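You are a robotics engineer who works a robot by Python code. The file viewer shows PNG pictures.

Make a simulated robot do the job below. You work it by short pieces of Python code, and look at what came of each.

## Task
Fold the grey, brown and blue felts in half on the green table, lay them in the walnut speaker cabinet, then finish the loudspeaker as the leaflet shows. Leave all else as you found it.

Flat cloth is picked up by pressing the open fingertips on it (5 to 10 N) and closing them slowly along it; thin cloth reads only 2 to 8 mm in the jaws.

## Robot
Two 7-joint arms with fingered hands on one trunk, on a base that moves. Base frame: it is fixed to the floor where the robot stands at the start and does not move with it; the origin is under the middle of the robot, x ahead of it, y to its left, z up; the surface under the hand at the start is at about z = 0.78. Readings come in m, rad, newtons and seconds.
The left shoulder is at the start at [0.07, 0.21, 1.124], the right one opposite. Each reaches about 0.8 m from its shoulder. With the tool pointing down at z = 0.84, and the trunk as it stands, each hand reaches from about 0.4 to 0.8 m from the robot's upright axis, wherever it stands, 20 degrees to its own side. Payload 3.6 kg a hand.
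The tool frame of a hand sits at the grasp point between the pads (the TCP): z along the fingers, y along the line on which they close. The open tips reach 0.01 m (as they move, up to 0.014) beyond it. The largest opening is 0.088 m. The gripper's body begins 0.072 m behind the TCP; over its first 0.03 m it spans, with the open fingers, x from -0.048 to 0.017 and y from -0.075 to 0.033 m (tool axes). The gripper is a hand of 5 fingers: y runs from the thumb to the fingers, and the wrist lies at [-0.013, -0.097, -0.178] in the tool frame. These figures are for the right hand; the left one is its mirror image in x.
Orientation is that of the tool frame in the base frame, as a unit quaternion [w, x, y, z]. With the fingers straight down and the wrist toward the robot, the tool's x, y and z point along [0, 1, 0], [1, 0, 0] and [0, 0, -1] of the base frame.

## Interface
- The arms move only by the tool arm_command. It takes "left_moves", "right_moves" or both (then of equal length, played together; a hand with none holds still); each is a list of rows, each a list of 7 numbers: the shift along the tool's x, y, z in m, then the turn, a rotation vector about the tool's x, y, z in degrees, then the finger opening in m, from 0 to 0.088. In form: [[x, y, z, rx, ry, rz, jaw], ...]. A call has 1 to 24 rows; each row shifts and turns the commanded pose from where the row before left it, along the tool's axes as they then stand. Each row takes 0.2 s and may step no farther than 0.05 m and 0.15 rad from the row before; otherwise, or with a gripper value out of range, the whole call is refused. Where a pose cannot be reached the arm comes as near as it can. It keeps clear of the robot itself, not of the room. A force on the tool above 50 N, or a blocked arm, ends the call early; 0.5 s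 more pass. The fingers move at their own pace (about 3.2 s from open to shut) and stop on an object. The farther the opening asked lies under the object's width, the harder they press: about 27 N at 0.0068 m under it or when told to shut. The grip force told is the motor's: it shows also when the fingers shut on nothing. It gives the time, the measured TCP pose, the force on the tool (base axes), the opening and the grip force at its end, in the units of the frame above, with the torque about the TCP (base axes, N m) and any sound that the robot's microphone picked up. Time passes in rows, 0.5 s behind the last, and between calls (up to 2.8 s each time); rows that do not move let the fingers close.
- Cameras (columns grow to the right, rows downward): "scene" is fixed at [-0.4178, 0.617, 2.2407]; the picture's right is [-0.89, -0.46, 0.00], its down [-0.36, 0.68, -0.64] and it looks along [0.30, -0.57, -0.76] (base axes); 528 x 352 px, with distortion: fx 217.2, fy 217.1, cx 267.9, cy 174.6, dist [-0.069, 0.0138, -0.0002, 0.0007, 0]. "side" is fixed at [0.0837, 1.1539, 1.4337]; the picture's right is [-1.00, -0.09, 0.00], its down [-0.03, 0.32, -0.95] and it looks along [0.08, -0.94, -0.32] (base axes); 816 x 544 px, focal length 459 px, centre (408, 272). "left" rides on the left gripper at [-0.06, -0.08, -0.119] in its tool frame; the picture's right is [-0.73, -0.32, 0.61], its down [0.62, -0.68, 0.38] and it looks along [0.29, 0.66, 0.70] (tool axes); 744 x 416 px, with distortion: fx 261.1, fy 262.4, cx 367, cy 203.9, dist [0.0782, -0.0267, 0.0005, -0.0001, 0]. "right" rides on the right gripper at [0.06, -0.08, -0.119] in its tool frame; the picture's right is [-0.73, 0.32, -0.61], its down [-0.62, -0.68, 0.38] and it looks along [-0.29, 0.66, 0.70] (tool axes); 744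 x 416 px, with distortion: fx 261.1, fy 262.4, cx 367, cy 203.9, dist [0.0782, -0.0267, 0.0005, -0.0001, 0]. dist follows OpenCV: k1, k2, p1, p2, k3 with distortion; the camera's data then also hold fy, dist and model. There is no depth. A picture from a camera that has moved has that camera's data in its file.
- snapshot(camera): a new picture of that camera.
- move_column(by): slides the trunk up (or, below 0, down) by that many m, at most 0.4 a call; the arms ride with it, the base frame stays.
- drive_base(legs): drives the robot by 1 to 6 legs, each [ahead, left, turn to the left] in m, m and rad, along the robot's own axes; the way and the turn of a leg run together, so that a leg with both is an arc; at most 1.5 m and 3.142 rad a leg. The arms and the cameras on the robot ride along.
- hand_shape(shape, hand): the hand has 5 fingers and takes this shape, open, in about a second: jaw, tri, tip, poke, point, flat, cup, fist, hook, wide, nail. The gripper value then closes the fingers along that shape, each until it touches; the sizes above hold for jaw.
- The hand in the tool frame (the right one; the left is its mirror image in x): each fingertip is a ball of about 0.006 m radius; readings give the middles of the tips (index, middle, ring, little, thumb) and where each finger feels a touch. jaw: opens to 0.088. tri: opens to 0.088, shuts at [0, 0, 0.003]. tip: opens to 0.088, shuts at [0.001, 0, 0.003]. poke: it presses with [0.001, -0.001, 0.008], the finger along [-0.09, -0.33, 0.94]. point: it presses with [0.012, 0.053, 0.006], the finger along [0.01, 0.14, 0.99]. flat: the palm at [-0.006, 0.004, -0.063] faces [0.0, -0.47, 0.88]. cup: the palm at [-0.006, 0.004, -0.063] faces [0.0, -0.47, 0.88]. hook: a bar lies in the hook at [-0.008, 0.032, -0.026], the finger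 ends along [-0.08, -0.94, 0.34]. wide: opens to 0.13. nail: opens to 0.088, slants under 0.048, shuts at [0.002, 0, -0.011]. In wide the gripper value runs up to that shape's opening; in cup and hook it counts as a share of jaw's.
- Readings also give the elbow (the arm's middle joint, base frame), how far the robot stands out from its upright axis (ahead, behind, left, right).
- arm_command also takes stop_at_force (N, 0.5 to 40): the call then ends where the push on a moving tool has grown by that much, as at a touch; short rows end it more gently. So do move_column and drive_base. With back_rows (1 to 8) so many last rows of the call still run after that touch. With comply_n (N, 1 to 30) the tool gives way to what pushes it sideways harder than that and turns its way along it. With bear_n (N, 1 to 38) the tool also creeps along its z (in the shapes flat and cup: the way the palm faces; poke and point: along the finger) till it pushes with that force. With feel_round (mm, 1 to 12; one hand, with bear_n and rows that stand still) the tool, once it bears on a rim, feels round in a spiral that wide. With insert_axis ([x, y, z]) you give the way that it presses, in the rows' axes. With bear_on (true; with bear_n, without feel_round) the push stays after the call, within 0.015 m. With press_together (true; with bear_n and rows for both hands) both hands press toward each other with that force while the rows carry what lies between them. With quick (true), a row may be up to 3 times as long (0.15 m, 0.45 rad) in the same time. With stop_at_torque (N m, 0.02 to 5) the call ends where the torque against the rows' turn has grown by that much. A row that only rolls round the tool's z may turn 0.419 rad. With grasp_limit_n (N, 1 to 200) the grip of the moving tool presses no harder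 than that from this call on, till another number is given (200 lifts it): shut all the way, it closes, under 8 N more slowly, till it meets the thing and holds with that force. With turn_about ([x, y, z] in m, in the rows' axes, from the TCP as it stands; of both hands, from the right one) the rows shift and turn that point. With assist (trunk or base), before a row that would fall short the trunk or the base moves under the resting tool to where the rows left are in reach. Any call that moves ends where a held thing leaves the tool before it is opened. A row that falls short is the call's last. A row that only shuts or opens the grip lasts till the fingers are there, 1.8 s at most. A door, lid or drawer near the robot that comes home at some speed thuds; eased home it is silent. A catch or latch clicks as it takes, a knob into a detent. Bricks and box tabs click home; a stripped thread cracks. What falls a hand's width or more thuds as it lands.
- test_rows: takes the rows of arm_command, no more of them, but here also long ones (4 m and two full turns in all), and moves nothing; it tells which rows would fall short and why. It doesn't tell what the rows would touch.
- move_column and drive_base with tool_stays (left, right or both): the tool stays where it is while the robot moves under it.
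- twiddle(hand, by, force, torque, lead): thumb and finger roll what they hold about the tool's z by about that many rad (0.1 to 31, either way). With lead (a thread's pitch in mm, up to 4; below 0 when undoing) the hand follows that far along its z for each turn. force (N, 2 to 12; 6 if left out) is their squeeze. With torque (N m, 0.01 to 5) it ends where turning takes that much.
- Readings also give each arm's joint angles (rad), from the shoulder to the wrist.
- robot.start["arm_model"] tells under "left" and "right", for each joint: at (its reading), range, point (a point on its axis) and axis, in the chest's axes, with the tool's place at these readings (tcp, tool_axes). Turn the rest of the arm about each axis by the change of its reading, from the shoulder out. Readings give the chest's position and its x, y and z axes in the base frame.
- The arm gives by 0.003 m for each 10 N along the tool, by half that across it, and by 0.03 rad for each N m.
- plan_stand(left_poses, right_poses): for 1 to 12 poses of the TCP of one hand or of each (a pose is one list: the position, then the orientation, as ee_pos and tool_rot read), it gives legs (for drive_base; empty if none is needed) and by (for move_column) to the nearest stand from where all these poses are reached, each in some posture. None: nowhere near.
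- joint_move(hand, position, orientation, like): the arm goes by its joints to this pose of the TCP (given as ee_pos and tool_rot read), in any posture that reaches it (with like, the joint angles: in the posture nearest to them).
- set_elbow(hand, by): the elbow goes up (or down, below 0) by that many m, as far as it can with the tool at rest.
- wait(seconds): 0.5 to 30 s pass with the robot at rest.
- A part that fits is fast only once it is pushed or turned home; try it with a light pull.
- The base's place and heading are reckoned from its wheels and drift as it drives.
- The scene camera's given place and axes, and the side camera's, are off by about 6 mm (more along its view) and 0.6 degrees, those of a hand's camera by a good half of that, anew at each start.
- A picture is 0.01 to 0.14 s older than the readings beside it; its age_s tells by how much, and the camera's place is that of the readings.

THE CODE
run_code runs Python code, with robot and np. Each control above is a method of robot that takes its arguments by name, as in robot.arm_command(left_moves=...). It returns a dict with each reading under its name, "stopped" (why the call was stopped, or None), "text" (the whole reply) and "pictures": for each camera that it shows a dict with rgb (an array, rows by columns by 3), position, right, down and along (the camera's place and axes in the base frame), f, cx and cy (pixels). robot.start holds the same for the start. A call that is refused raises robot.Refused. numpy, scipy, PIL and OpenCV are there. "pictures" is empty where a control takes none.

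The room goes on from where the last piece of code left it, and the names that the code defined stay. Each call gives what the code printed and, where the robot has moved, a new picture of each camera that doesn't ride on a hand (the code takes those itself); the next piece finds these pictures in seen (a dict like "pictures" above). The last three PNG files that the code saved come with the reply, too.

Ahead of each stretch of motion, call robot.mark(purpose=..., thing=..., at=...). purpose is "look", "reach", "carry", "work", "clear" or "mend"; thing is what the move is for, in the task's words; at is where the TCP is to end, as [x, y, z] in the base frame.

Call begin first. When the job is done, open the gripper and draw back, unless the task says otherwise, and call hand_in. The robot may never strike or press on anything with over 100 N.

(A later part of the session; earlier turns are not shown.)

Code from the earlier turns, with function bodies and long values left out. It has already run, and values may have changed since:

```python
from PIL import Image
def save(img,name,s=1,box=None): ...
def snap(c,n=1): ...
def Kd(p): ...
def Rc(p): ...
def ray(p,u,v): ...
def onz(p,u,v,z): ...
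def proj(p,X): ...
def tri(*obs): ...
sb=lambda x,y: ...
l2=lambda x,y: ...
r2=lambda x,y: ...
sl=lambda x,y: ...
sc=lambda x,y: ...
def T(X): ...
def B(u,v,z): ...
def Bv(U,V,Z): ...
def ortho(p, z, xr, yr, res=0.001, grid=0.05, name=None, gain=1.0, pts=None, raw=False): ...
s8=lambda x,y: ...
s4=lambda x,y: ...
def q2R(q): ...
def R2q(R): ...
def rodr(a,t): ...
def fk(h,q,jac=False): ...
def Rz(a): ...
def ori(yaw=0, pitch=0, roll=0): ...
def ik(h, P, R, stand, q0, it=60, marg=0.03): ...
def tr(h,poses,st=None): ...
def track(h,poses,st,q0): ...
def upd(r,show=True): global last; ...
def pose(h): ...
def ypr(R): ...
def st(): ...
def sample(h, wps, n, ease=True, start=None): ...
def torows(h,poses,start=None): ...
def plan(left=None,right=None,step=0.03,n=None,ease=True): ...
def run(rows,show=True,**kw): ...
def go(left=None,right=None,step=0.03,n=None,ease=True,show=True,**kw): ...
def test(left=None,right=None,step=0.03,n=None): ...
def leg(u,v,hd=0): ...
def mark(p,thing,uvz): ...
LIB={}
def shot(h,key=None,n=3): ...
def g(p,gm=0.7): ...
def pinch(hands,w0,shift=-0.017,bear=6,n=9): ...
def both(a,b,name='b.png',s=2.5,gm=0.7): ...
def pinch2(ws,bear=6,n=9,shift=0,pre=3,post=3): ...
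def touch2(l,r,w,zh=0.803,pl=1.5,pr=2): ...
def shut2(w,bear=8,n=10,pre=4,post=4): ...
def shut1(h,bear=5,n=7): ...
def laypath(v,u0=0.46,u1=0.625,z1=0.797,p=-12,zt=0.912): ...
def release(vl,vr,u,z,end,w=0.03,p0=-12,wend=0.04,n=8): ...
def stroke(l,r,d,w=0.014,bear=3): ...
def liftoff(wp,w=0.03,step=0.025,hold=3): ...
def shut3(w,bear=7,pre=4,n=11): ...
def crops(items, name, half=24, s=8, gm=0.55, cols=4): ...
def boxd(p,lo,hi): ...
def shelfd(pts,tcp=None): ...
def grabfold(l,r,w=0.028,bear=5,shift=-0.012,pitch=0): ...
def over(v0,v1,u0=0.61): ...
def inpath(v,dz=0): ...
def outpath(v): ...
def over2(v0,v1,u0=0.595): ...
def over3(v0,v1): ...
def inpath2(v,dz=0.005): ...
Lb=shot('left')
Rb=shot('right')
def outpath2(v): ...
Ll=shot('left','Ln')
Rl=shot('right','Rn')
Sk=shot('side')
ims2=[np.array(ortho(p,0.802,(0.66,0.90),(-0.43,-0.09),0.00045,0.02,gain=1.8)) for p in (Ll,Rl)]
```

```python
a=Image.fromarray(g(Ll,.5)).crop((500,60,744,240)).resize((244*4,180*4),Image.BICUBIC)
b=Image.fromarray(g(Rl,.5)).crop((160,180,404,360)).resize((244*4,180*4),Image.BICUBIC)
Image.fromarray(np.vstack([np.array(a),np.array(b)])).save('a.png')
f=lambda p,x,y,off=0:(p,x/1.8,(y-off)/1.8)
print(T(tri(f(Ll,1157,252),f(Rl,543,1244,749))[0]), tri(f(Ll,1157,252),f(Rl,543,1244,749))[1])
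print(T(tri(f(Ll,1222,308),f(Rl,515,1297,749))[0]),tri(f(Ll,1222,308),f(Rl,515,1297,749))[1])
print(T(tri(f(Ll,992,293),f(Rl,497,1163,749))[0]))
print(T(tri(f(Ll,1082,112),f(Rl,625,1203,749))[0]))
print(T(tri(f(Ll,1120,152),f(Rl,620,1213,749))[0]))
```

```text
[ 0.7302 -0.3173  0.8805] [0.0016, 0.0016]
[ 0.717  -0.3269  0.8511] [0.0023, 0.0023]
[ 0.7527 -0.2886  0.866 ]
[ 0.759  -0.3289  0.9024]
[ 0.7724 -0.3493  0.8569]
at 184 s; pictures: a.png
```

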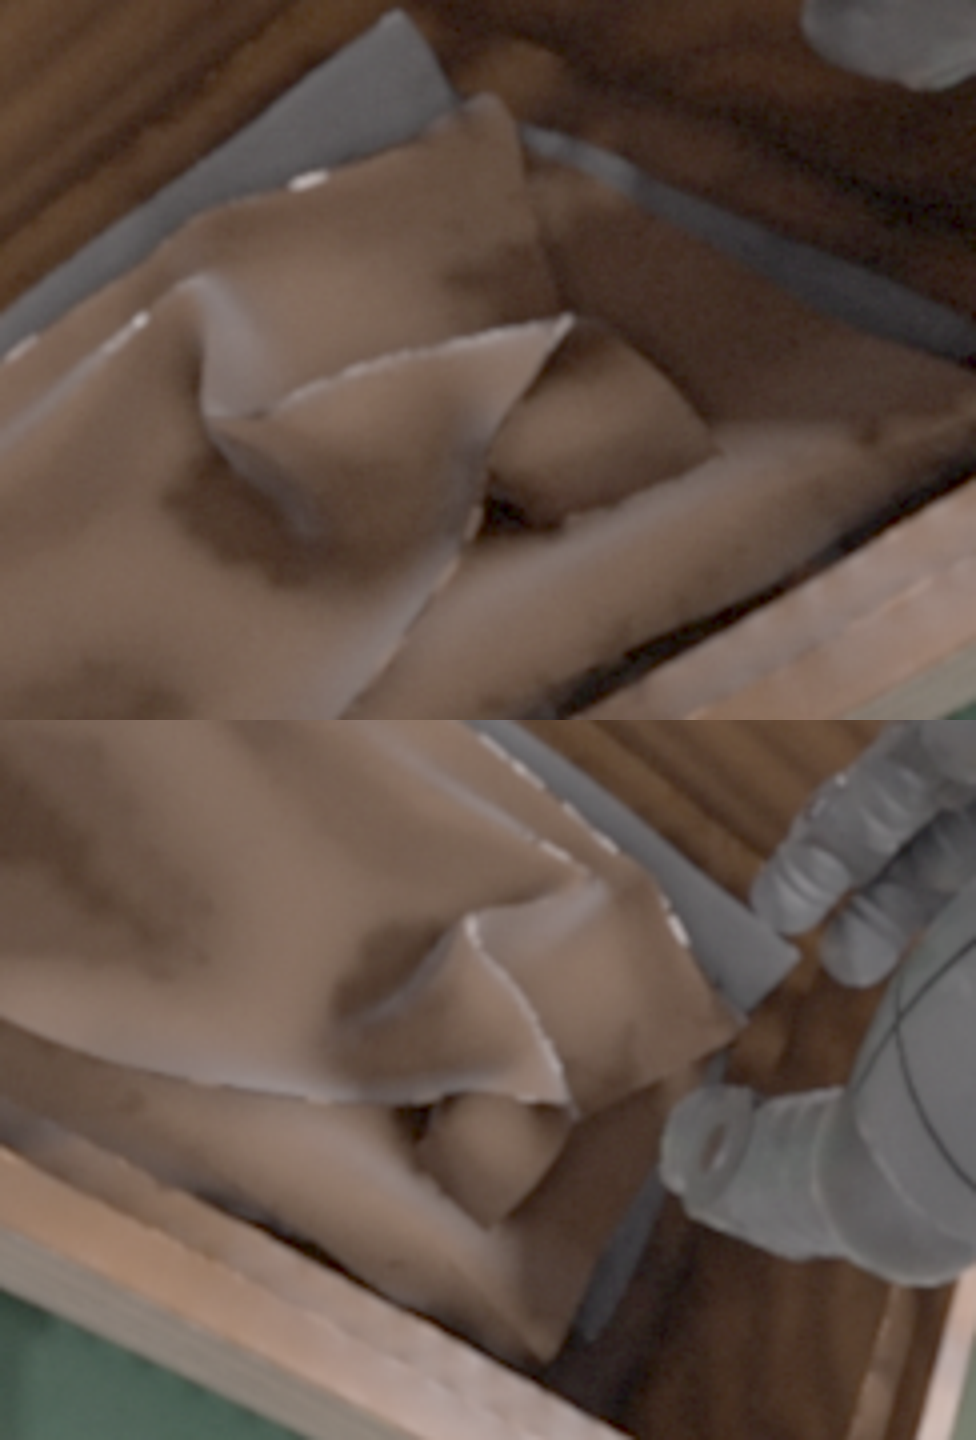

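```python
mark('mend','brown felt',(0.732,-0.333,0.81))
pr=[((0.756,-0.322,0.88),ori(0,-15),0.016),((0.758,-0.319,0.832),ori(0,-22),0.014)]
pl=[((0.725,-0.168,0.935),ori(0,-3),0.028)]
r=test(left=pl,right=pr+[((0.758,-0.319,0.808),ori(0,-22),0.014),((0.732,-0.333,0.808),ori(0,-22),0.014)])
if 'every row is in reach' in r['text']:
    go(left=pl,right=pr,step=0.015,show=False)
    go(right=[((0.758,-0.319,0.80),ori(0,-22),0.014)],step=0.003,ease=False,stop_at_force=3)
    Lb=shot('left'); Rb=shot('right')
    save(np.vstack([g(Lb,.55),g(Rb,.55)]),'a.png',1.8)
```

```text
every row is in reach
left fingertips at the last pose, as now bent (base frame): [[0.761, -0.08, 0.93], [0.759, -0.066, 0.93], [0.757, -0.052, 0.933], [0.758, -0.039, 0.944], [0.721, -0.08, 0.934]]
right fingertips at the last pose, as now bent (base frame): [[0.783, -0.233, 0.798], [0.786, -0.248, 0.798], [0.79, -0.261, 0.801], [0.796, -0.273, 0.81], [0.748, -0.242, 0.814]]
t 189.4 stopped stopped in row 10 (right hand): the force on the tool changed by as much as was asked; the commanded pose now lies on the row's line, as far along as the tool got base [ 0.1148 -0.1379  1.1193] 0.69
  left [ 0.7243 -0.1685  0.9349] [-0.2 -3.  -0.2] F [-0.6 -0.3 -0.5] w 0.0264 gf 0.0 elb [0.49 0.1  1.15]
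  right [ 0.7588 -0.3195  0.8122] [ -0.  -22.   -0.2] F [-0.1 -1.   2.8] w 0.0118 gf 0.1 elb [ 0.48 -0.44  1.11]
  | right joints allow a turn about the tool's z of: [0.873, -0.698]
  | stopped in row 10 (right hand): the force on the tool changed by as much as was asked; the commanded pose now lies on the row's line, as far along as the tool got
at 189 s; pictures: scene, side, a.png
```

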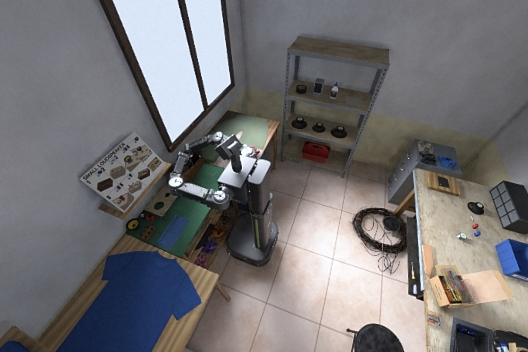

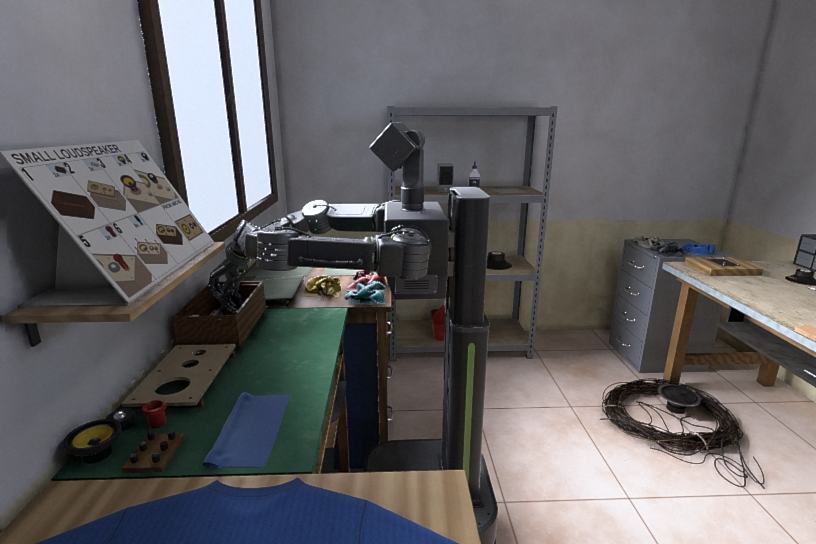

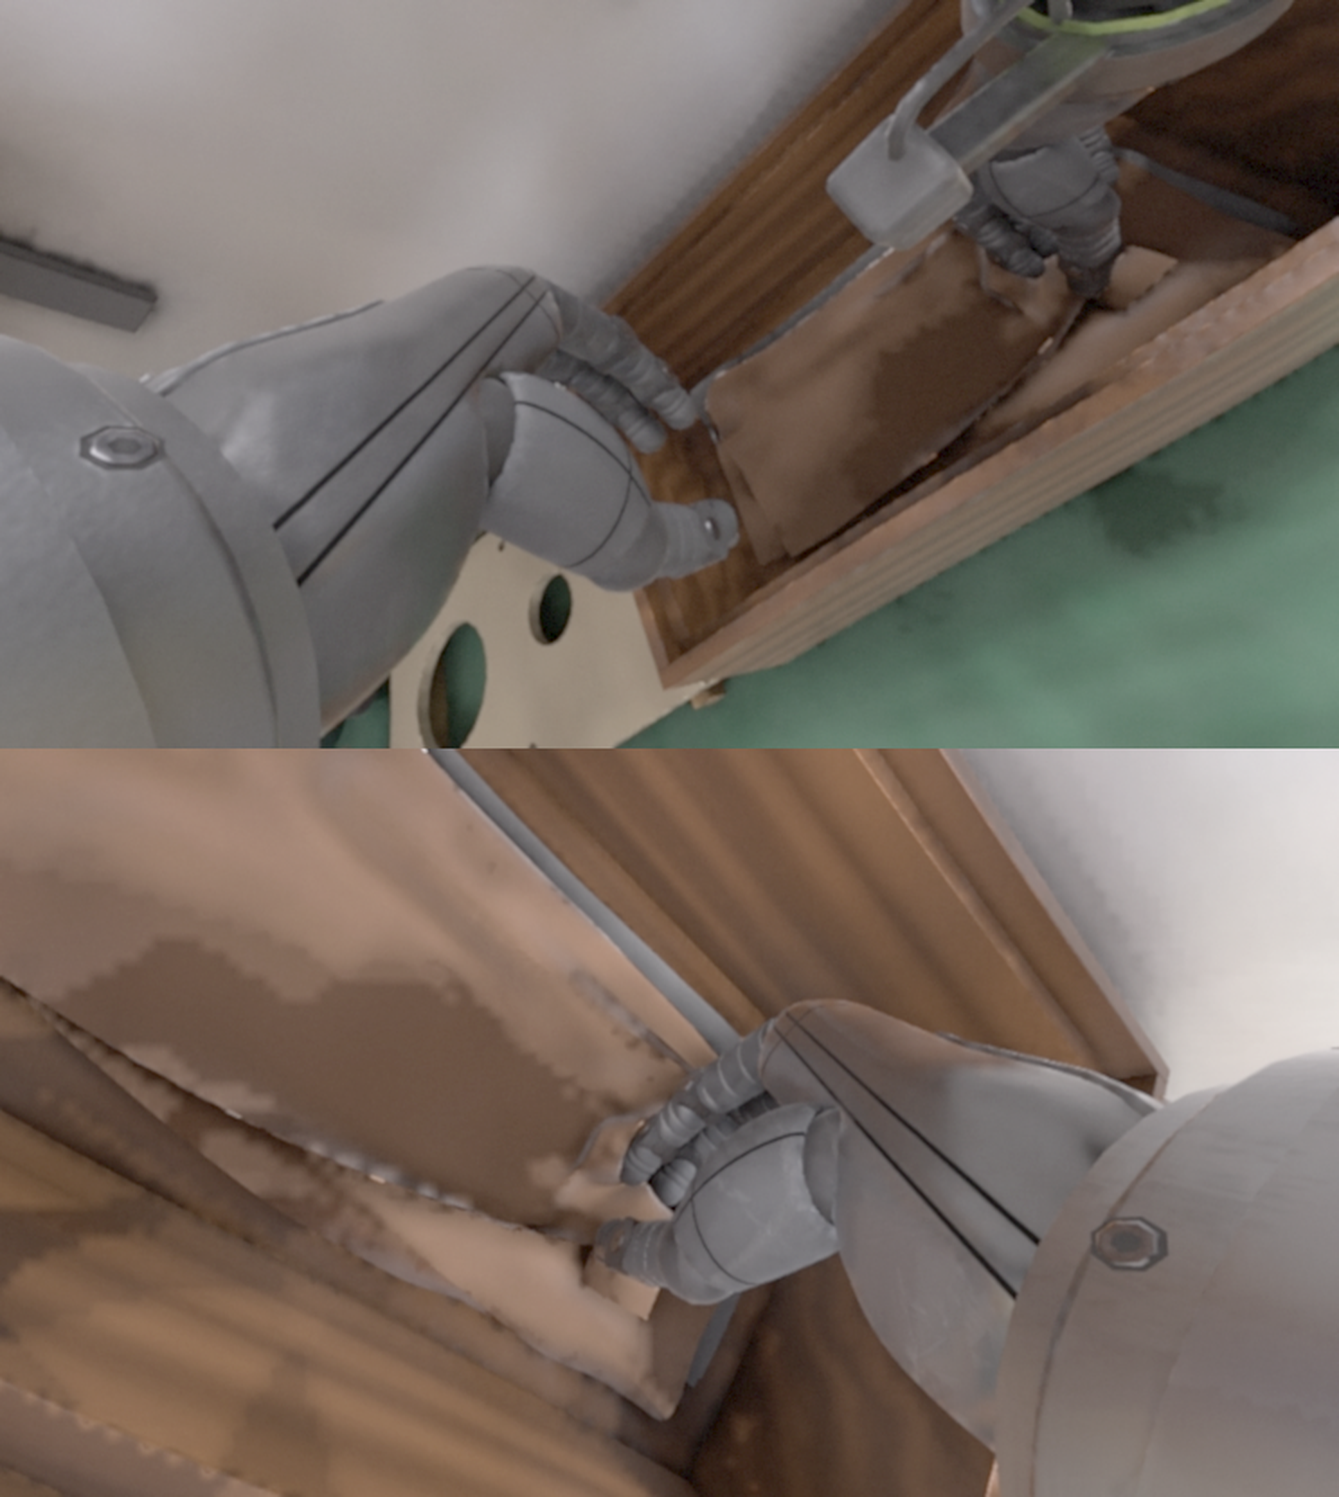

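```python
go(right=[((0.734,-0.335,0.8125),ori(0,-22),0.014)],step=0.004,ease=False,stop_at_force=8)
Rb=shot('right')
mark('clear','brown felt',(0.735,-0.325,0.93))
liftoff(dict(right=[((0.742,-0.332,0.86),ori(0,-18),0.024),((0.735,-0.324,0.935),ori(0,-6),0.028)]),w=0.022,hold=2,step=0.02)
Lb=shot('left'); Rc_=shot('right')
save(np.vstack([g(Rb,.55),g(Rc_,.55)]),'a.png',1.8)
ims2=[np.array(ortho(p,0.803,(0.66,0.90),(-0.43,-0.09),0.00045,0.02,gain=1.8)) for p in (Lb,Rc_)]
Image.fromarray(np.hstack(ims2)).save('c.png')
```

```text
t 191.7 stopped None base [ 0.1148 -0.1379  1.1193] 0.69
  left [ 0.7244 -0.1682  0.9351] [-0.2 -3.  -0.2] F [-0.4 -0.3 -0.5] w 0.0264 gf 0.0 elb [0.49 0.1  1.15]
  right [ 0.7336 -0.3334  0.8131] [ -0.2 -22.    0.5] F [0.5 0.4 2.4] w 0.0126 gf 0.1 elb [ 0.47 -0.48  1.12]
  | right joints allow a turn about the tool's z of: [1.047, -1.047]
t 194.0 stopped None base [ 0.1148 -0.1379  1.1192] 0.69
  left [ 0.7245 -0.1684  0.9349] [-0.2 -3.  -0.2] F [-0.6 -0.2 -0.7] w 0.0264 gf 0.0 elb [0.49 0.1  1.15]
  right [ 0.7344 -0.3246  0.9337] [ 0.  -5.8 -0.2] F [0.2 0.5 0. ] w 0.0256 gf 0.0 elb [ 0.43 -0.52  1.19]
  | right joints allow a turn about the tool's z of: [1.222, -1.396]
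at 194 s; pictures: scene, side, a.png, c.png
```

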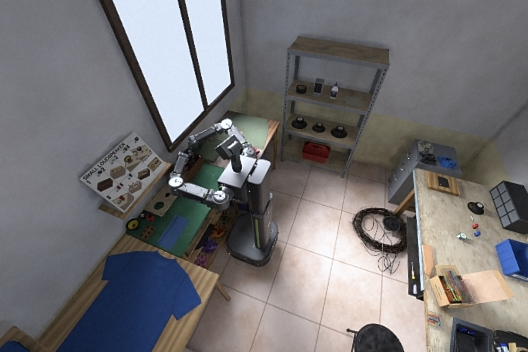

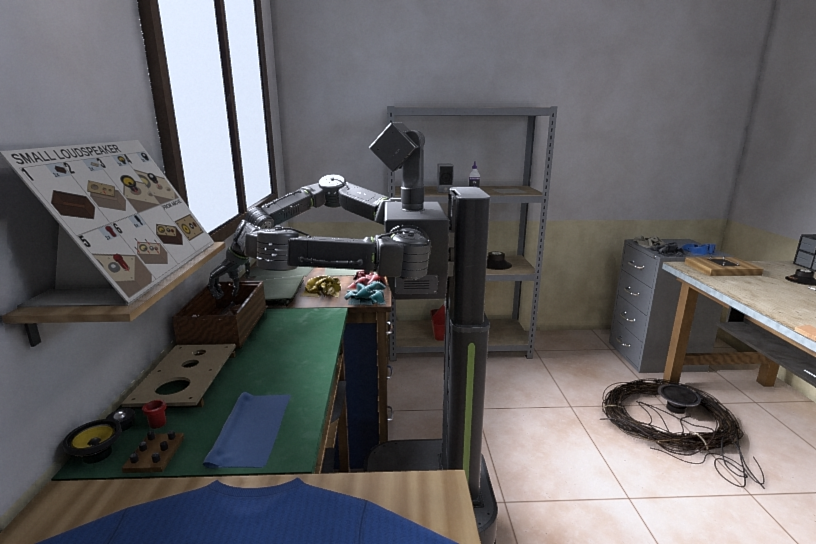

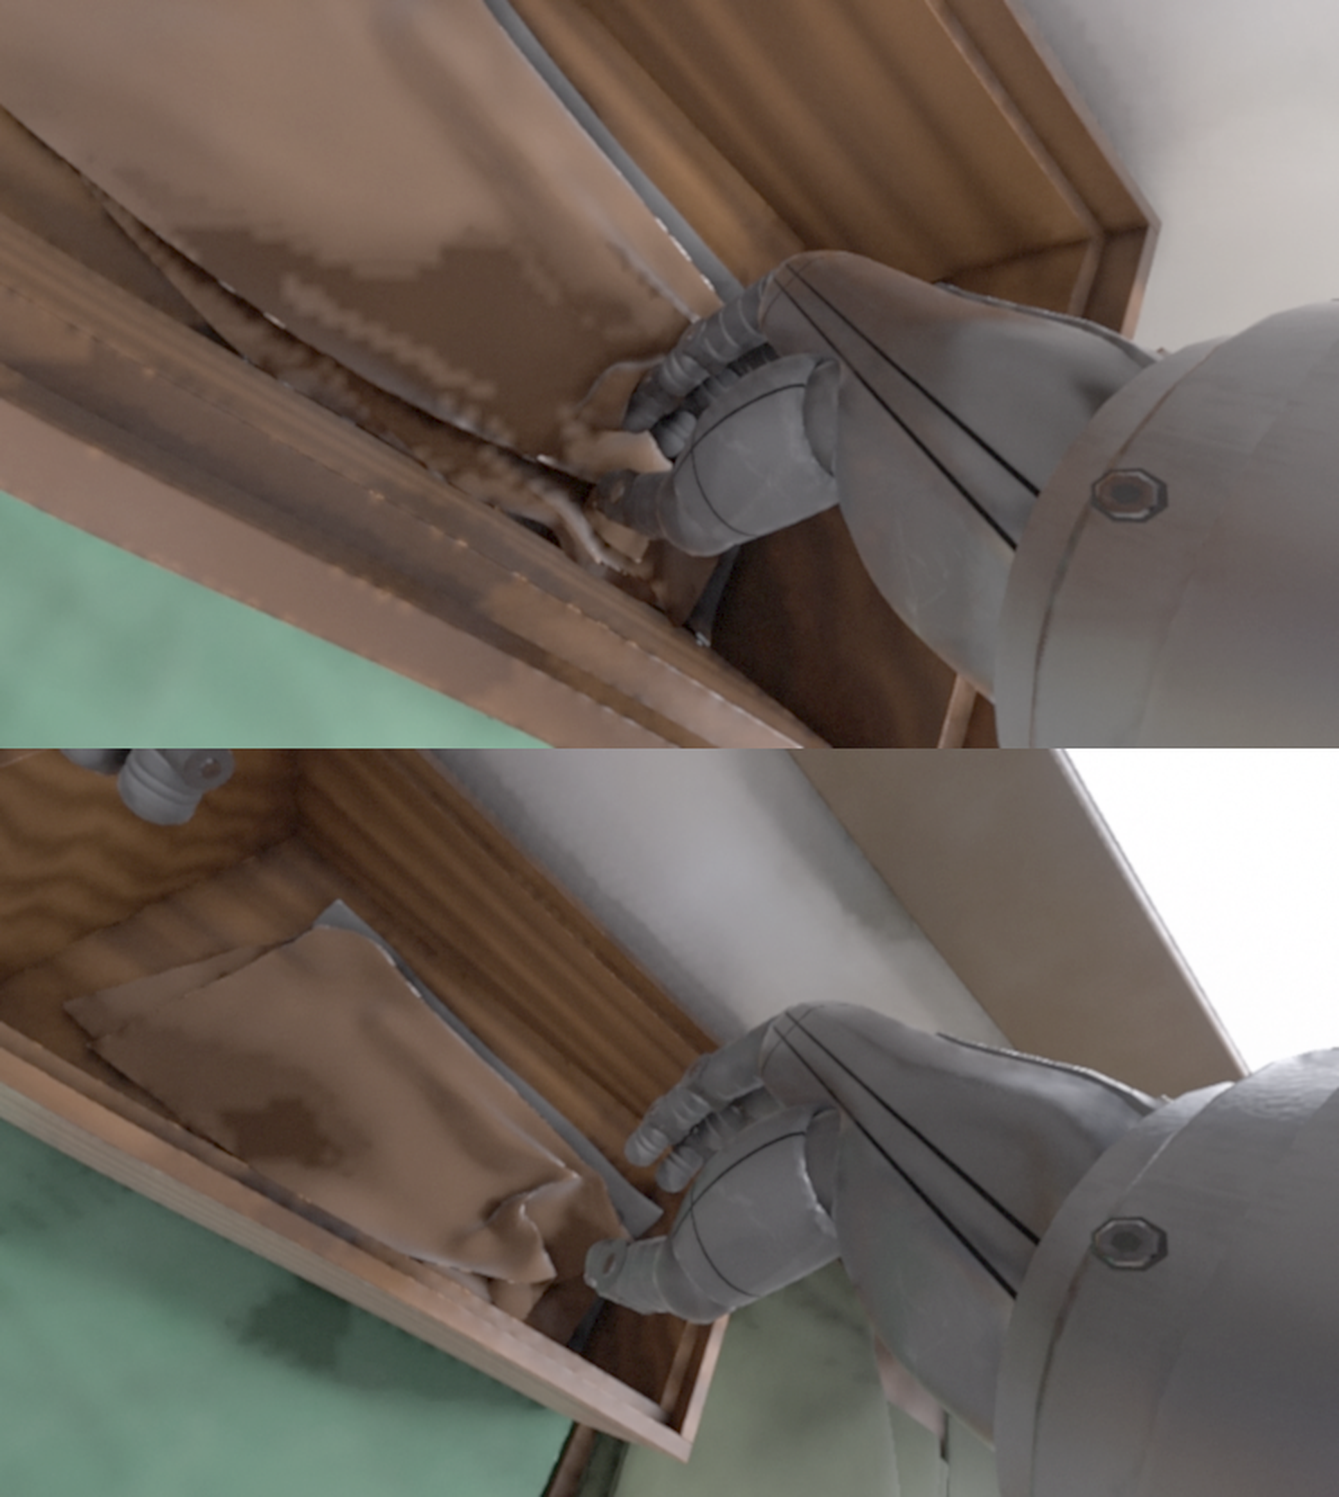

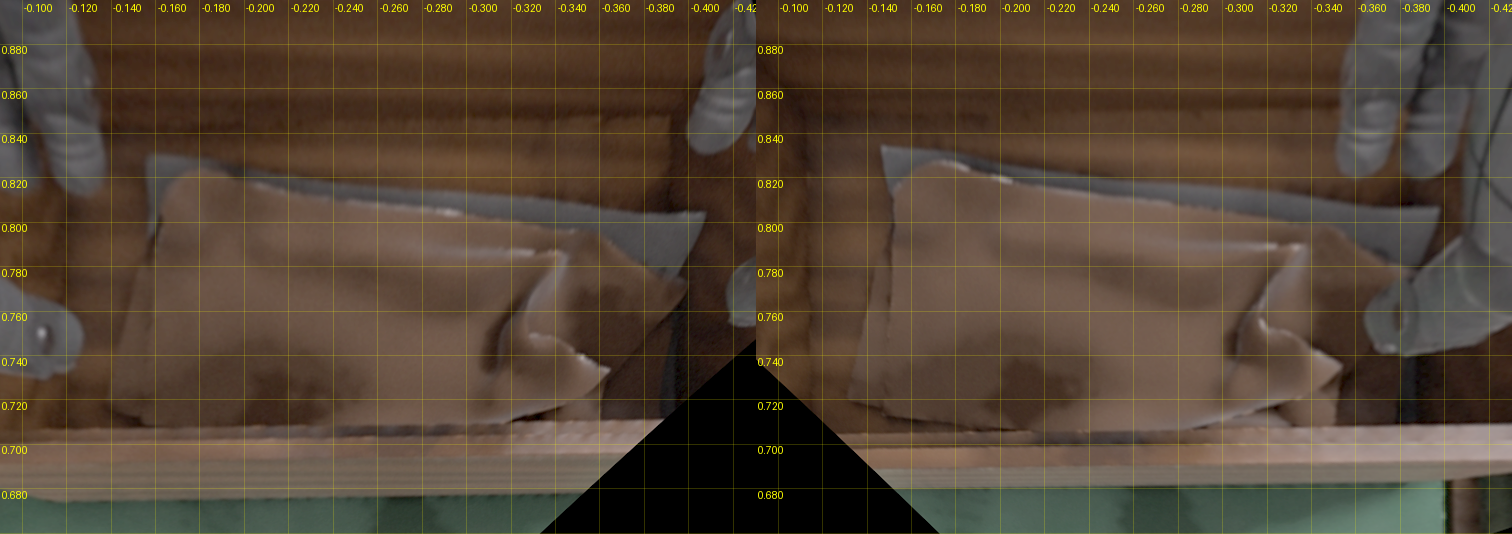

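```python
mark('reach','blue felt',(0.598,0.19,0.79))
pl=[((0.63,-0.14,0.935),ori(0,0),0.028),((0.585,-0.01,0.90),ori(0,0),0.028),((0.585,0.088,0.87),ori(0,0),0.028)]
pr=[((0.63,-0.296,0.935),ori(0,0),0.028),((0.585,-0.166,0.90),ori(0,0),0.028),((0.585,-0.068,0.87),ori(0,0),0.028)]
go(left=pl,right=pr,step=0.028,show=False)
LIB['Lo']=shot('left'); LIB['Ro']=shot('right')
upd(robot.drive_base(legs=[leg(0.115,0.115,0)]))
Lm=shot('left','Lp'); Rm=shot('right','Rp')
ims=[np.array(ortho(p,0.787,(0.46,0.68),(0.11,0.43),0.0004,0.02,gain=1.4)) for p in (Lm,Rm)]
Image.fromarray(np.hstack(ims)).save('c.png')
save(np.vstack([g(Lm),g(Rm)]),'a.png',1.8)
```

```text
t 200.4 stopped None base [0.1136 0.1173 1.1206] 0.29
  left [0.5848 0.3414 0.8702] [ 0.  -0.1 -0.1] F [-0.5 -0.  -0.1] w 0.0264 gf 0.0 elb [0.34 0.59 1.15]
  right [0.584  0.185  0.8704] [ 0.  -0.4 -0.1] F [-0.3  0.5  0.1] w 0.0258 gf 0.1 elb [ 0.49 -0.09  1.18]
at 200 s; pictures: scene, side, c.png, a.png
```

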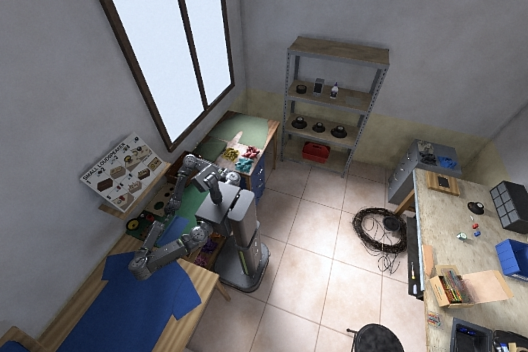

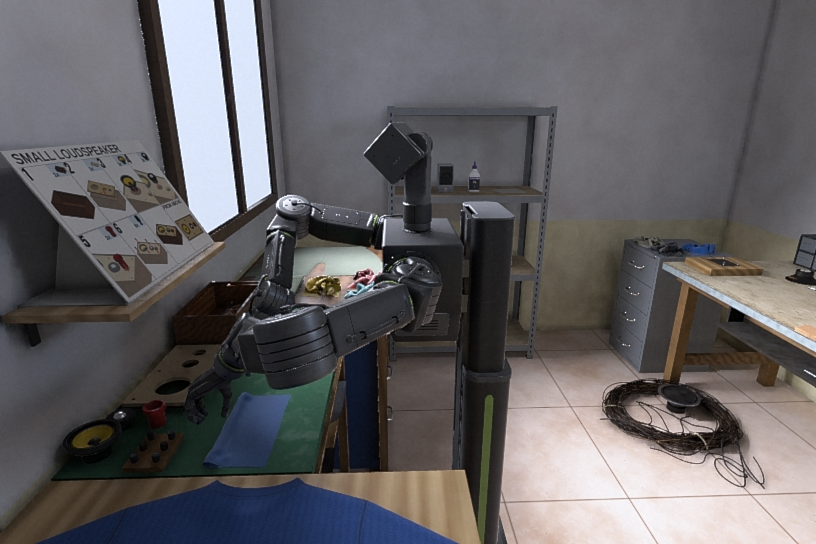

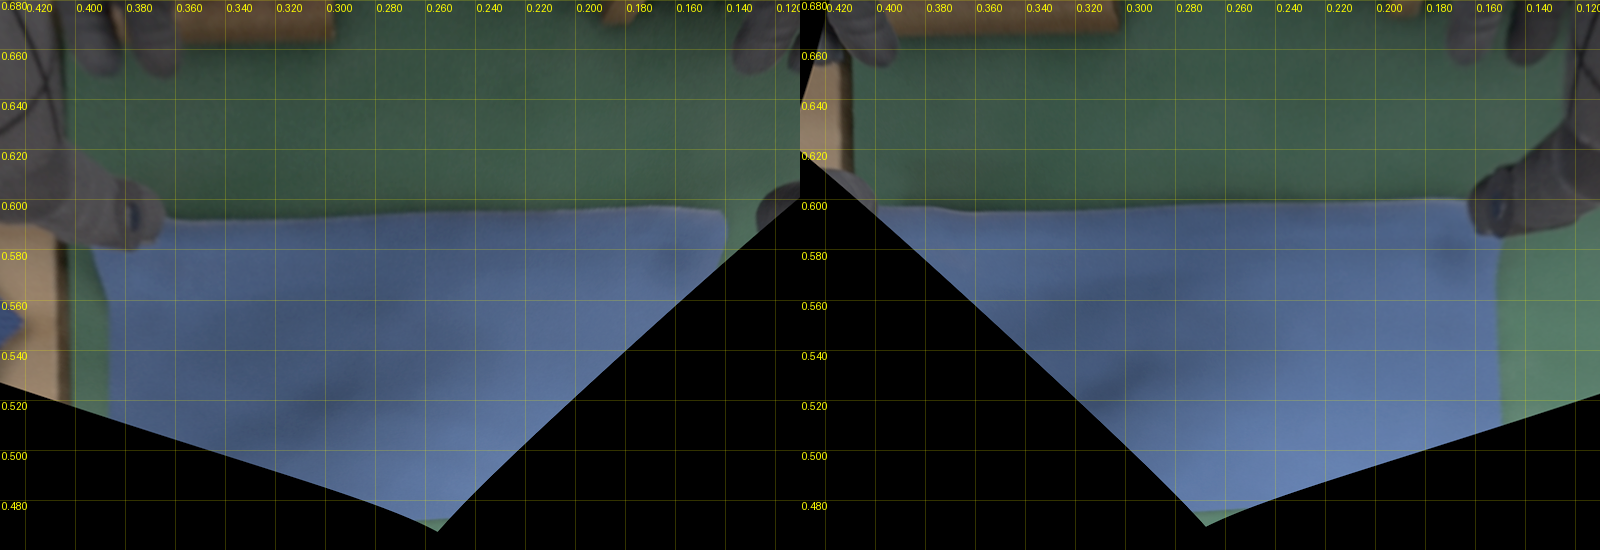

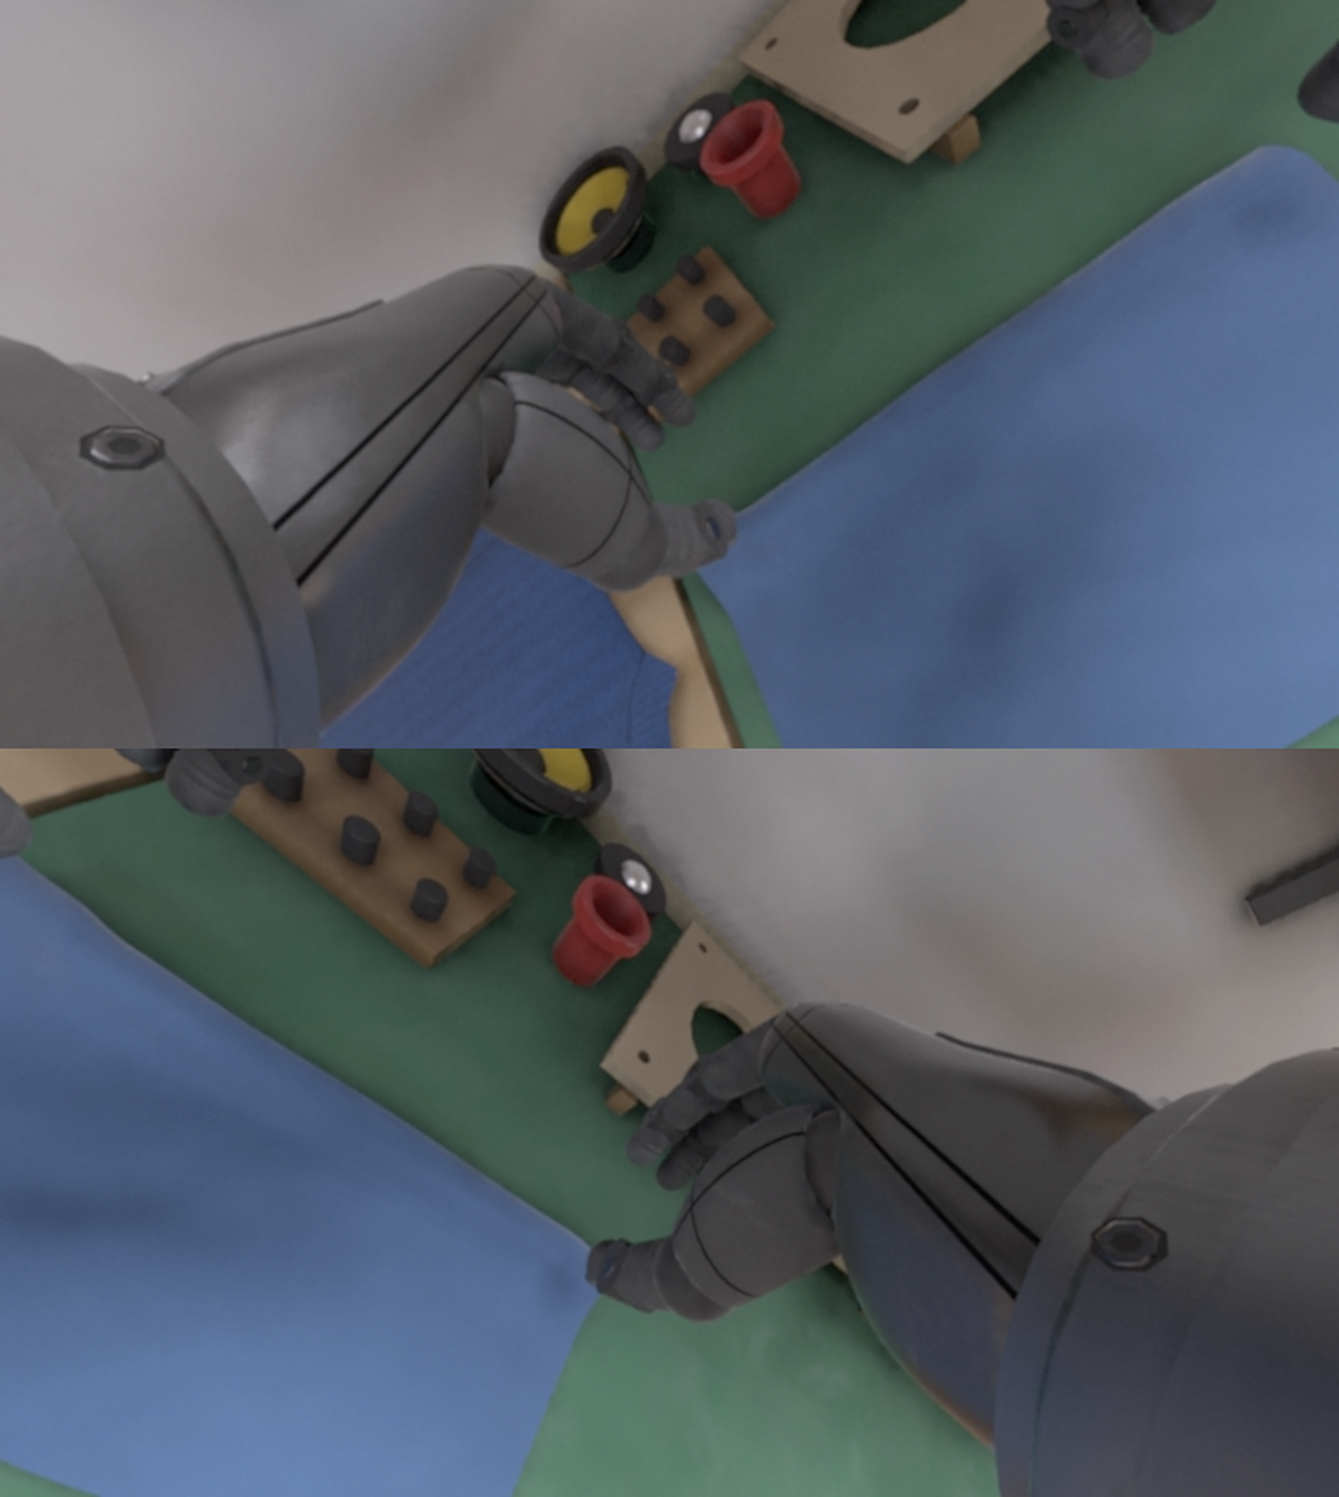

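```python
grabfold((0.591,0.348),(0.595,0.188))
mark('carry','blue felt',(0.81,-0.332,0.826))
pl=[((0.565,0.347,0.86),ori(0,0),0),((0.56,0.235,0.95),ori(0,0),0)]
pr=[((0.567,0.189,0.86),ori(0,0),0),((0.56,0.078,0.95),ori(0,0),0)]
go(left=pl,right=pr,step=0.016)
Lb=shot('left'); Rb=shot('right'); Sk=shot('side')
save(np.vstack([g(Lb,.6),g(Rb,.6)]),'c.png',1.5)
```

```text
t 206.3 stopped None base [0.1135 0.1174 1.1206] 0.29
  left [0.5796 0.3478 0.7913] [ 0.  -0.  -0.2] F [0.1 1.5 2.3] w 0.0 gf 27.2 elb [0.35 0.59 1.11]
  right [0.5839 0.1889 0.7916] [ 0.   0.1 -0.1] F [1.9 0.8 5.3] w 0.0 gf 27.3 elb [ 0.49 -0.07  1.13]
  | left_mean force: [1.04, 0.47, 4.85]
  | right_mean force: [2.34, 0.84, 5.87]
  | left joints allow a turn about the tool's z of: [0.698, -2.618]
  | right joints allow a turn about the tool's z of: [1.047, -2.793]
[[-0.0066, 0.0037, 0.003], [0.0106, -0.0005, 0.003], [0.0244, -0.0005, -0.0002], [0.0364, 0.0001, -0.0099], [-0.0011, -0.0045, 0.0028]] [[0.0045, -0.003, 0.0012], [-0.0099, 0.0026, 0.0044], [-0.023, -0.0009, 0.0001], [-0.0365, 0.0003, -0.0098], [-0.0013, 0.0072, 0.0003]]
t 212.9 stopped None base [0.1136 0.1174 1.1204] 0.29
  left [0.5587 0.2336 0.9491] [ 0.  -0.1 -0.1] F [-0.7  0.8 -0.5] w 0.0 gf 27.5 elb [0.4  0.52 1.22]
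  right [0.559  0.0765 0.9484] [0.  0.  0.2] F [-0.5  0.8  0.4] w 0.0 gf 2.9 elb [ 0.44 -0.19  1.26]
  | left joints allow a turn about the tool's z of: [0.873, -1.92]
  | right joints allow a turn about the tool's z of: [1.745, -0.873]
at 214 s; pictures: scene, side, a.png, b.png, c.png
```

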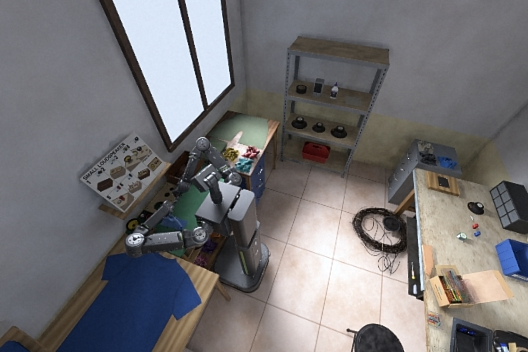

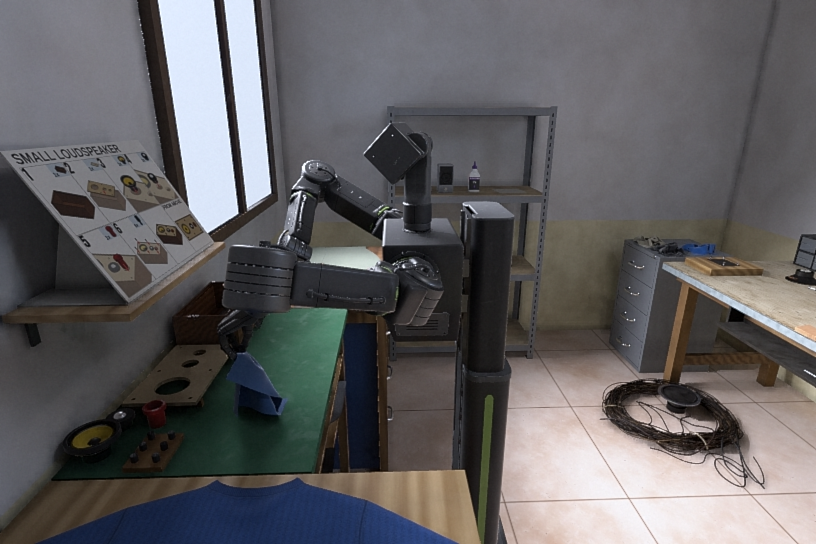

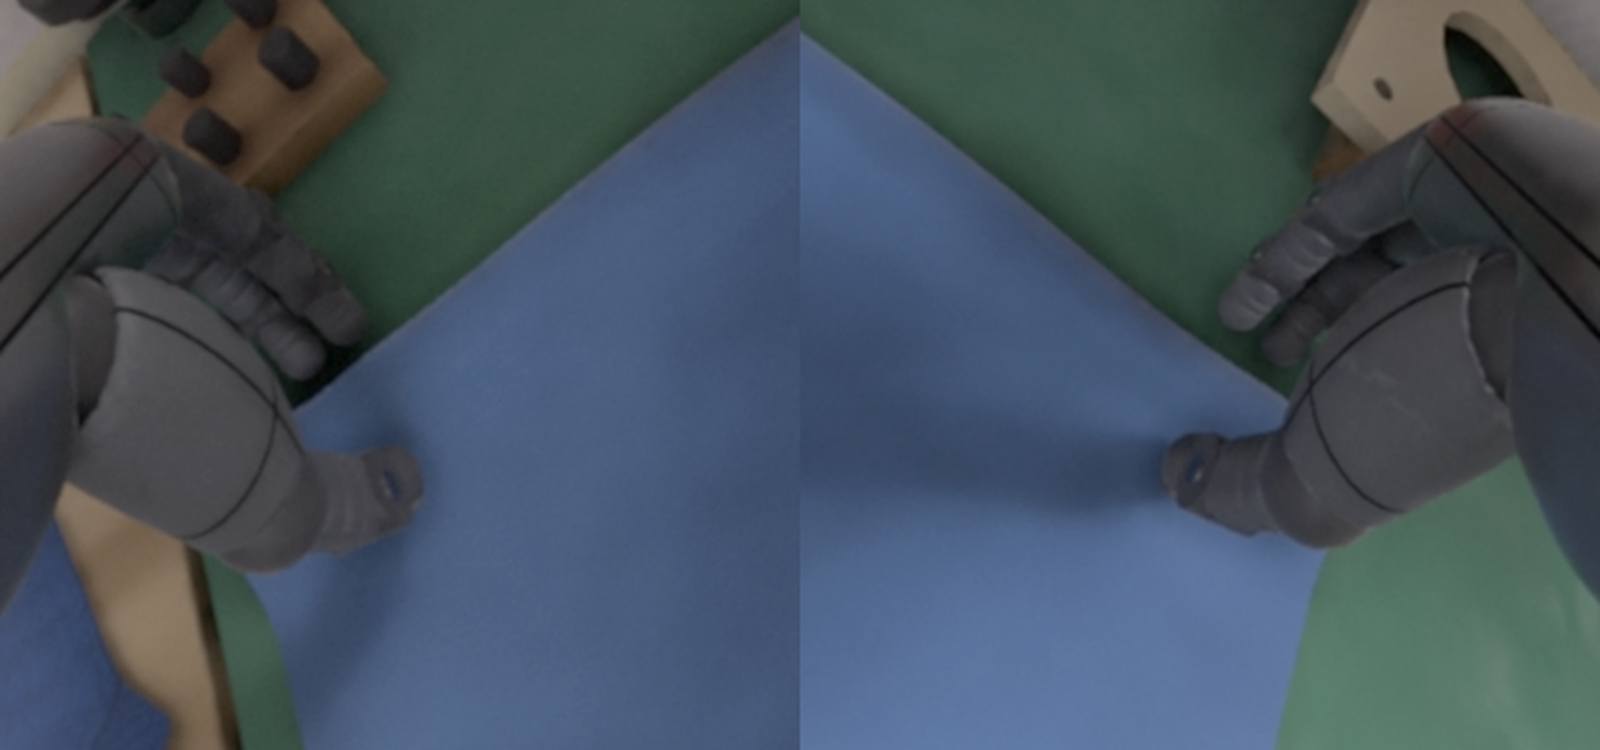

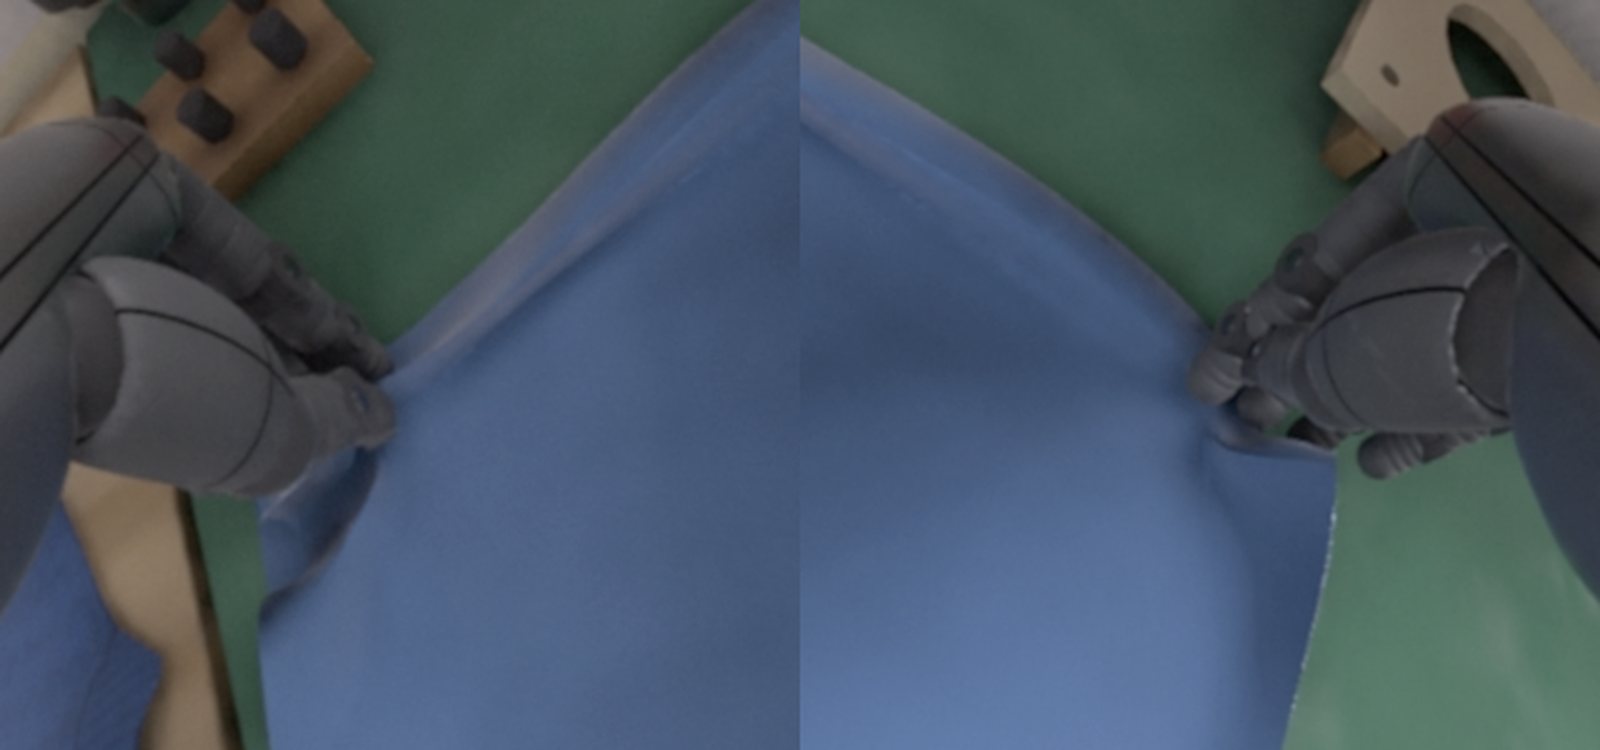

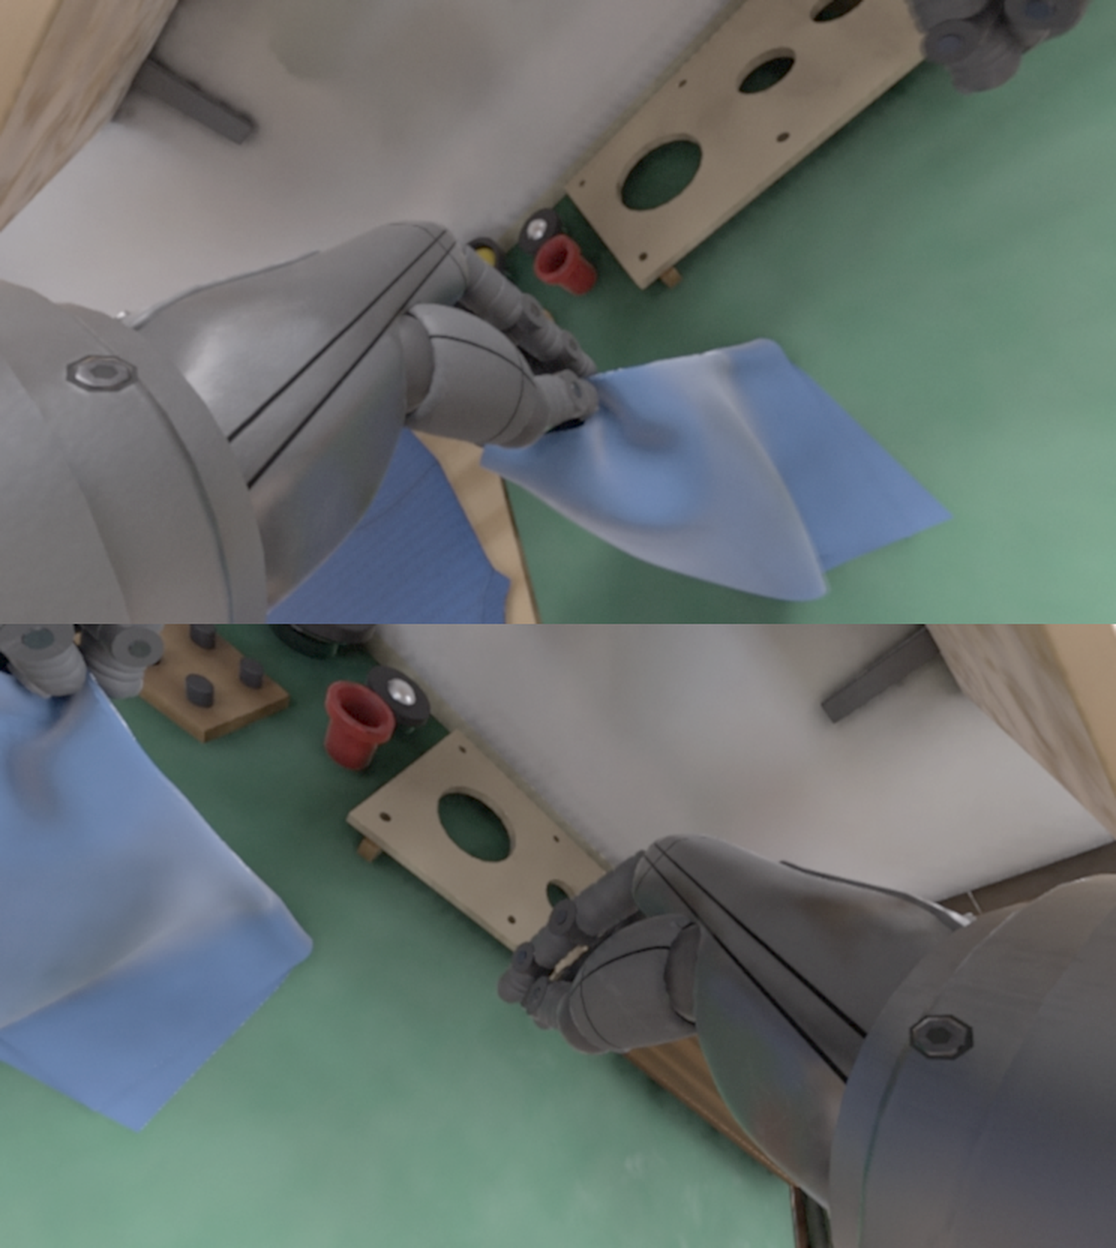

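```python
st()
Sk=shot('side'); Lb=shot('left'); Rb=shot('right')
save(g(Sk,.6),'a.png',8,(190,320,330,440))
ims=[np.array(ortho(p,0.785,(0.42,0.68),(0.08,0.42),0.00045,0.02,gain=1.4)) for p in (Lb,Rb)]
Image.fromarray(np.hstack(ims)).save('c.png')
```

```text
t 212.9 stopped None base [0.1136 0.1174 1.1204] 0.29
  left [0.5587 0.2336 0.9491] [ 0.  -0.1 -0.1] F [-0.7  0.8 -0.5] w 0.0 gf 27.5 elb [0.4  0.52 1.22]
  right [0.559  0.0765 0.9484] [0.  0.  0.2] F [-0.5  0.8  0.4] w 0.0 gf 2.9 elb [ 0.44 -0.19  1.26]
  | left joints allow a turn about the tool's z of: [0.873, -1.92]
  | right joints allow a turn about the tool's z of: [1.745, -0.873]
at 214 s; pictures: a.png, c.png
```

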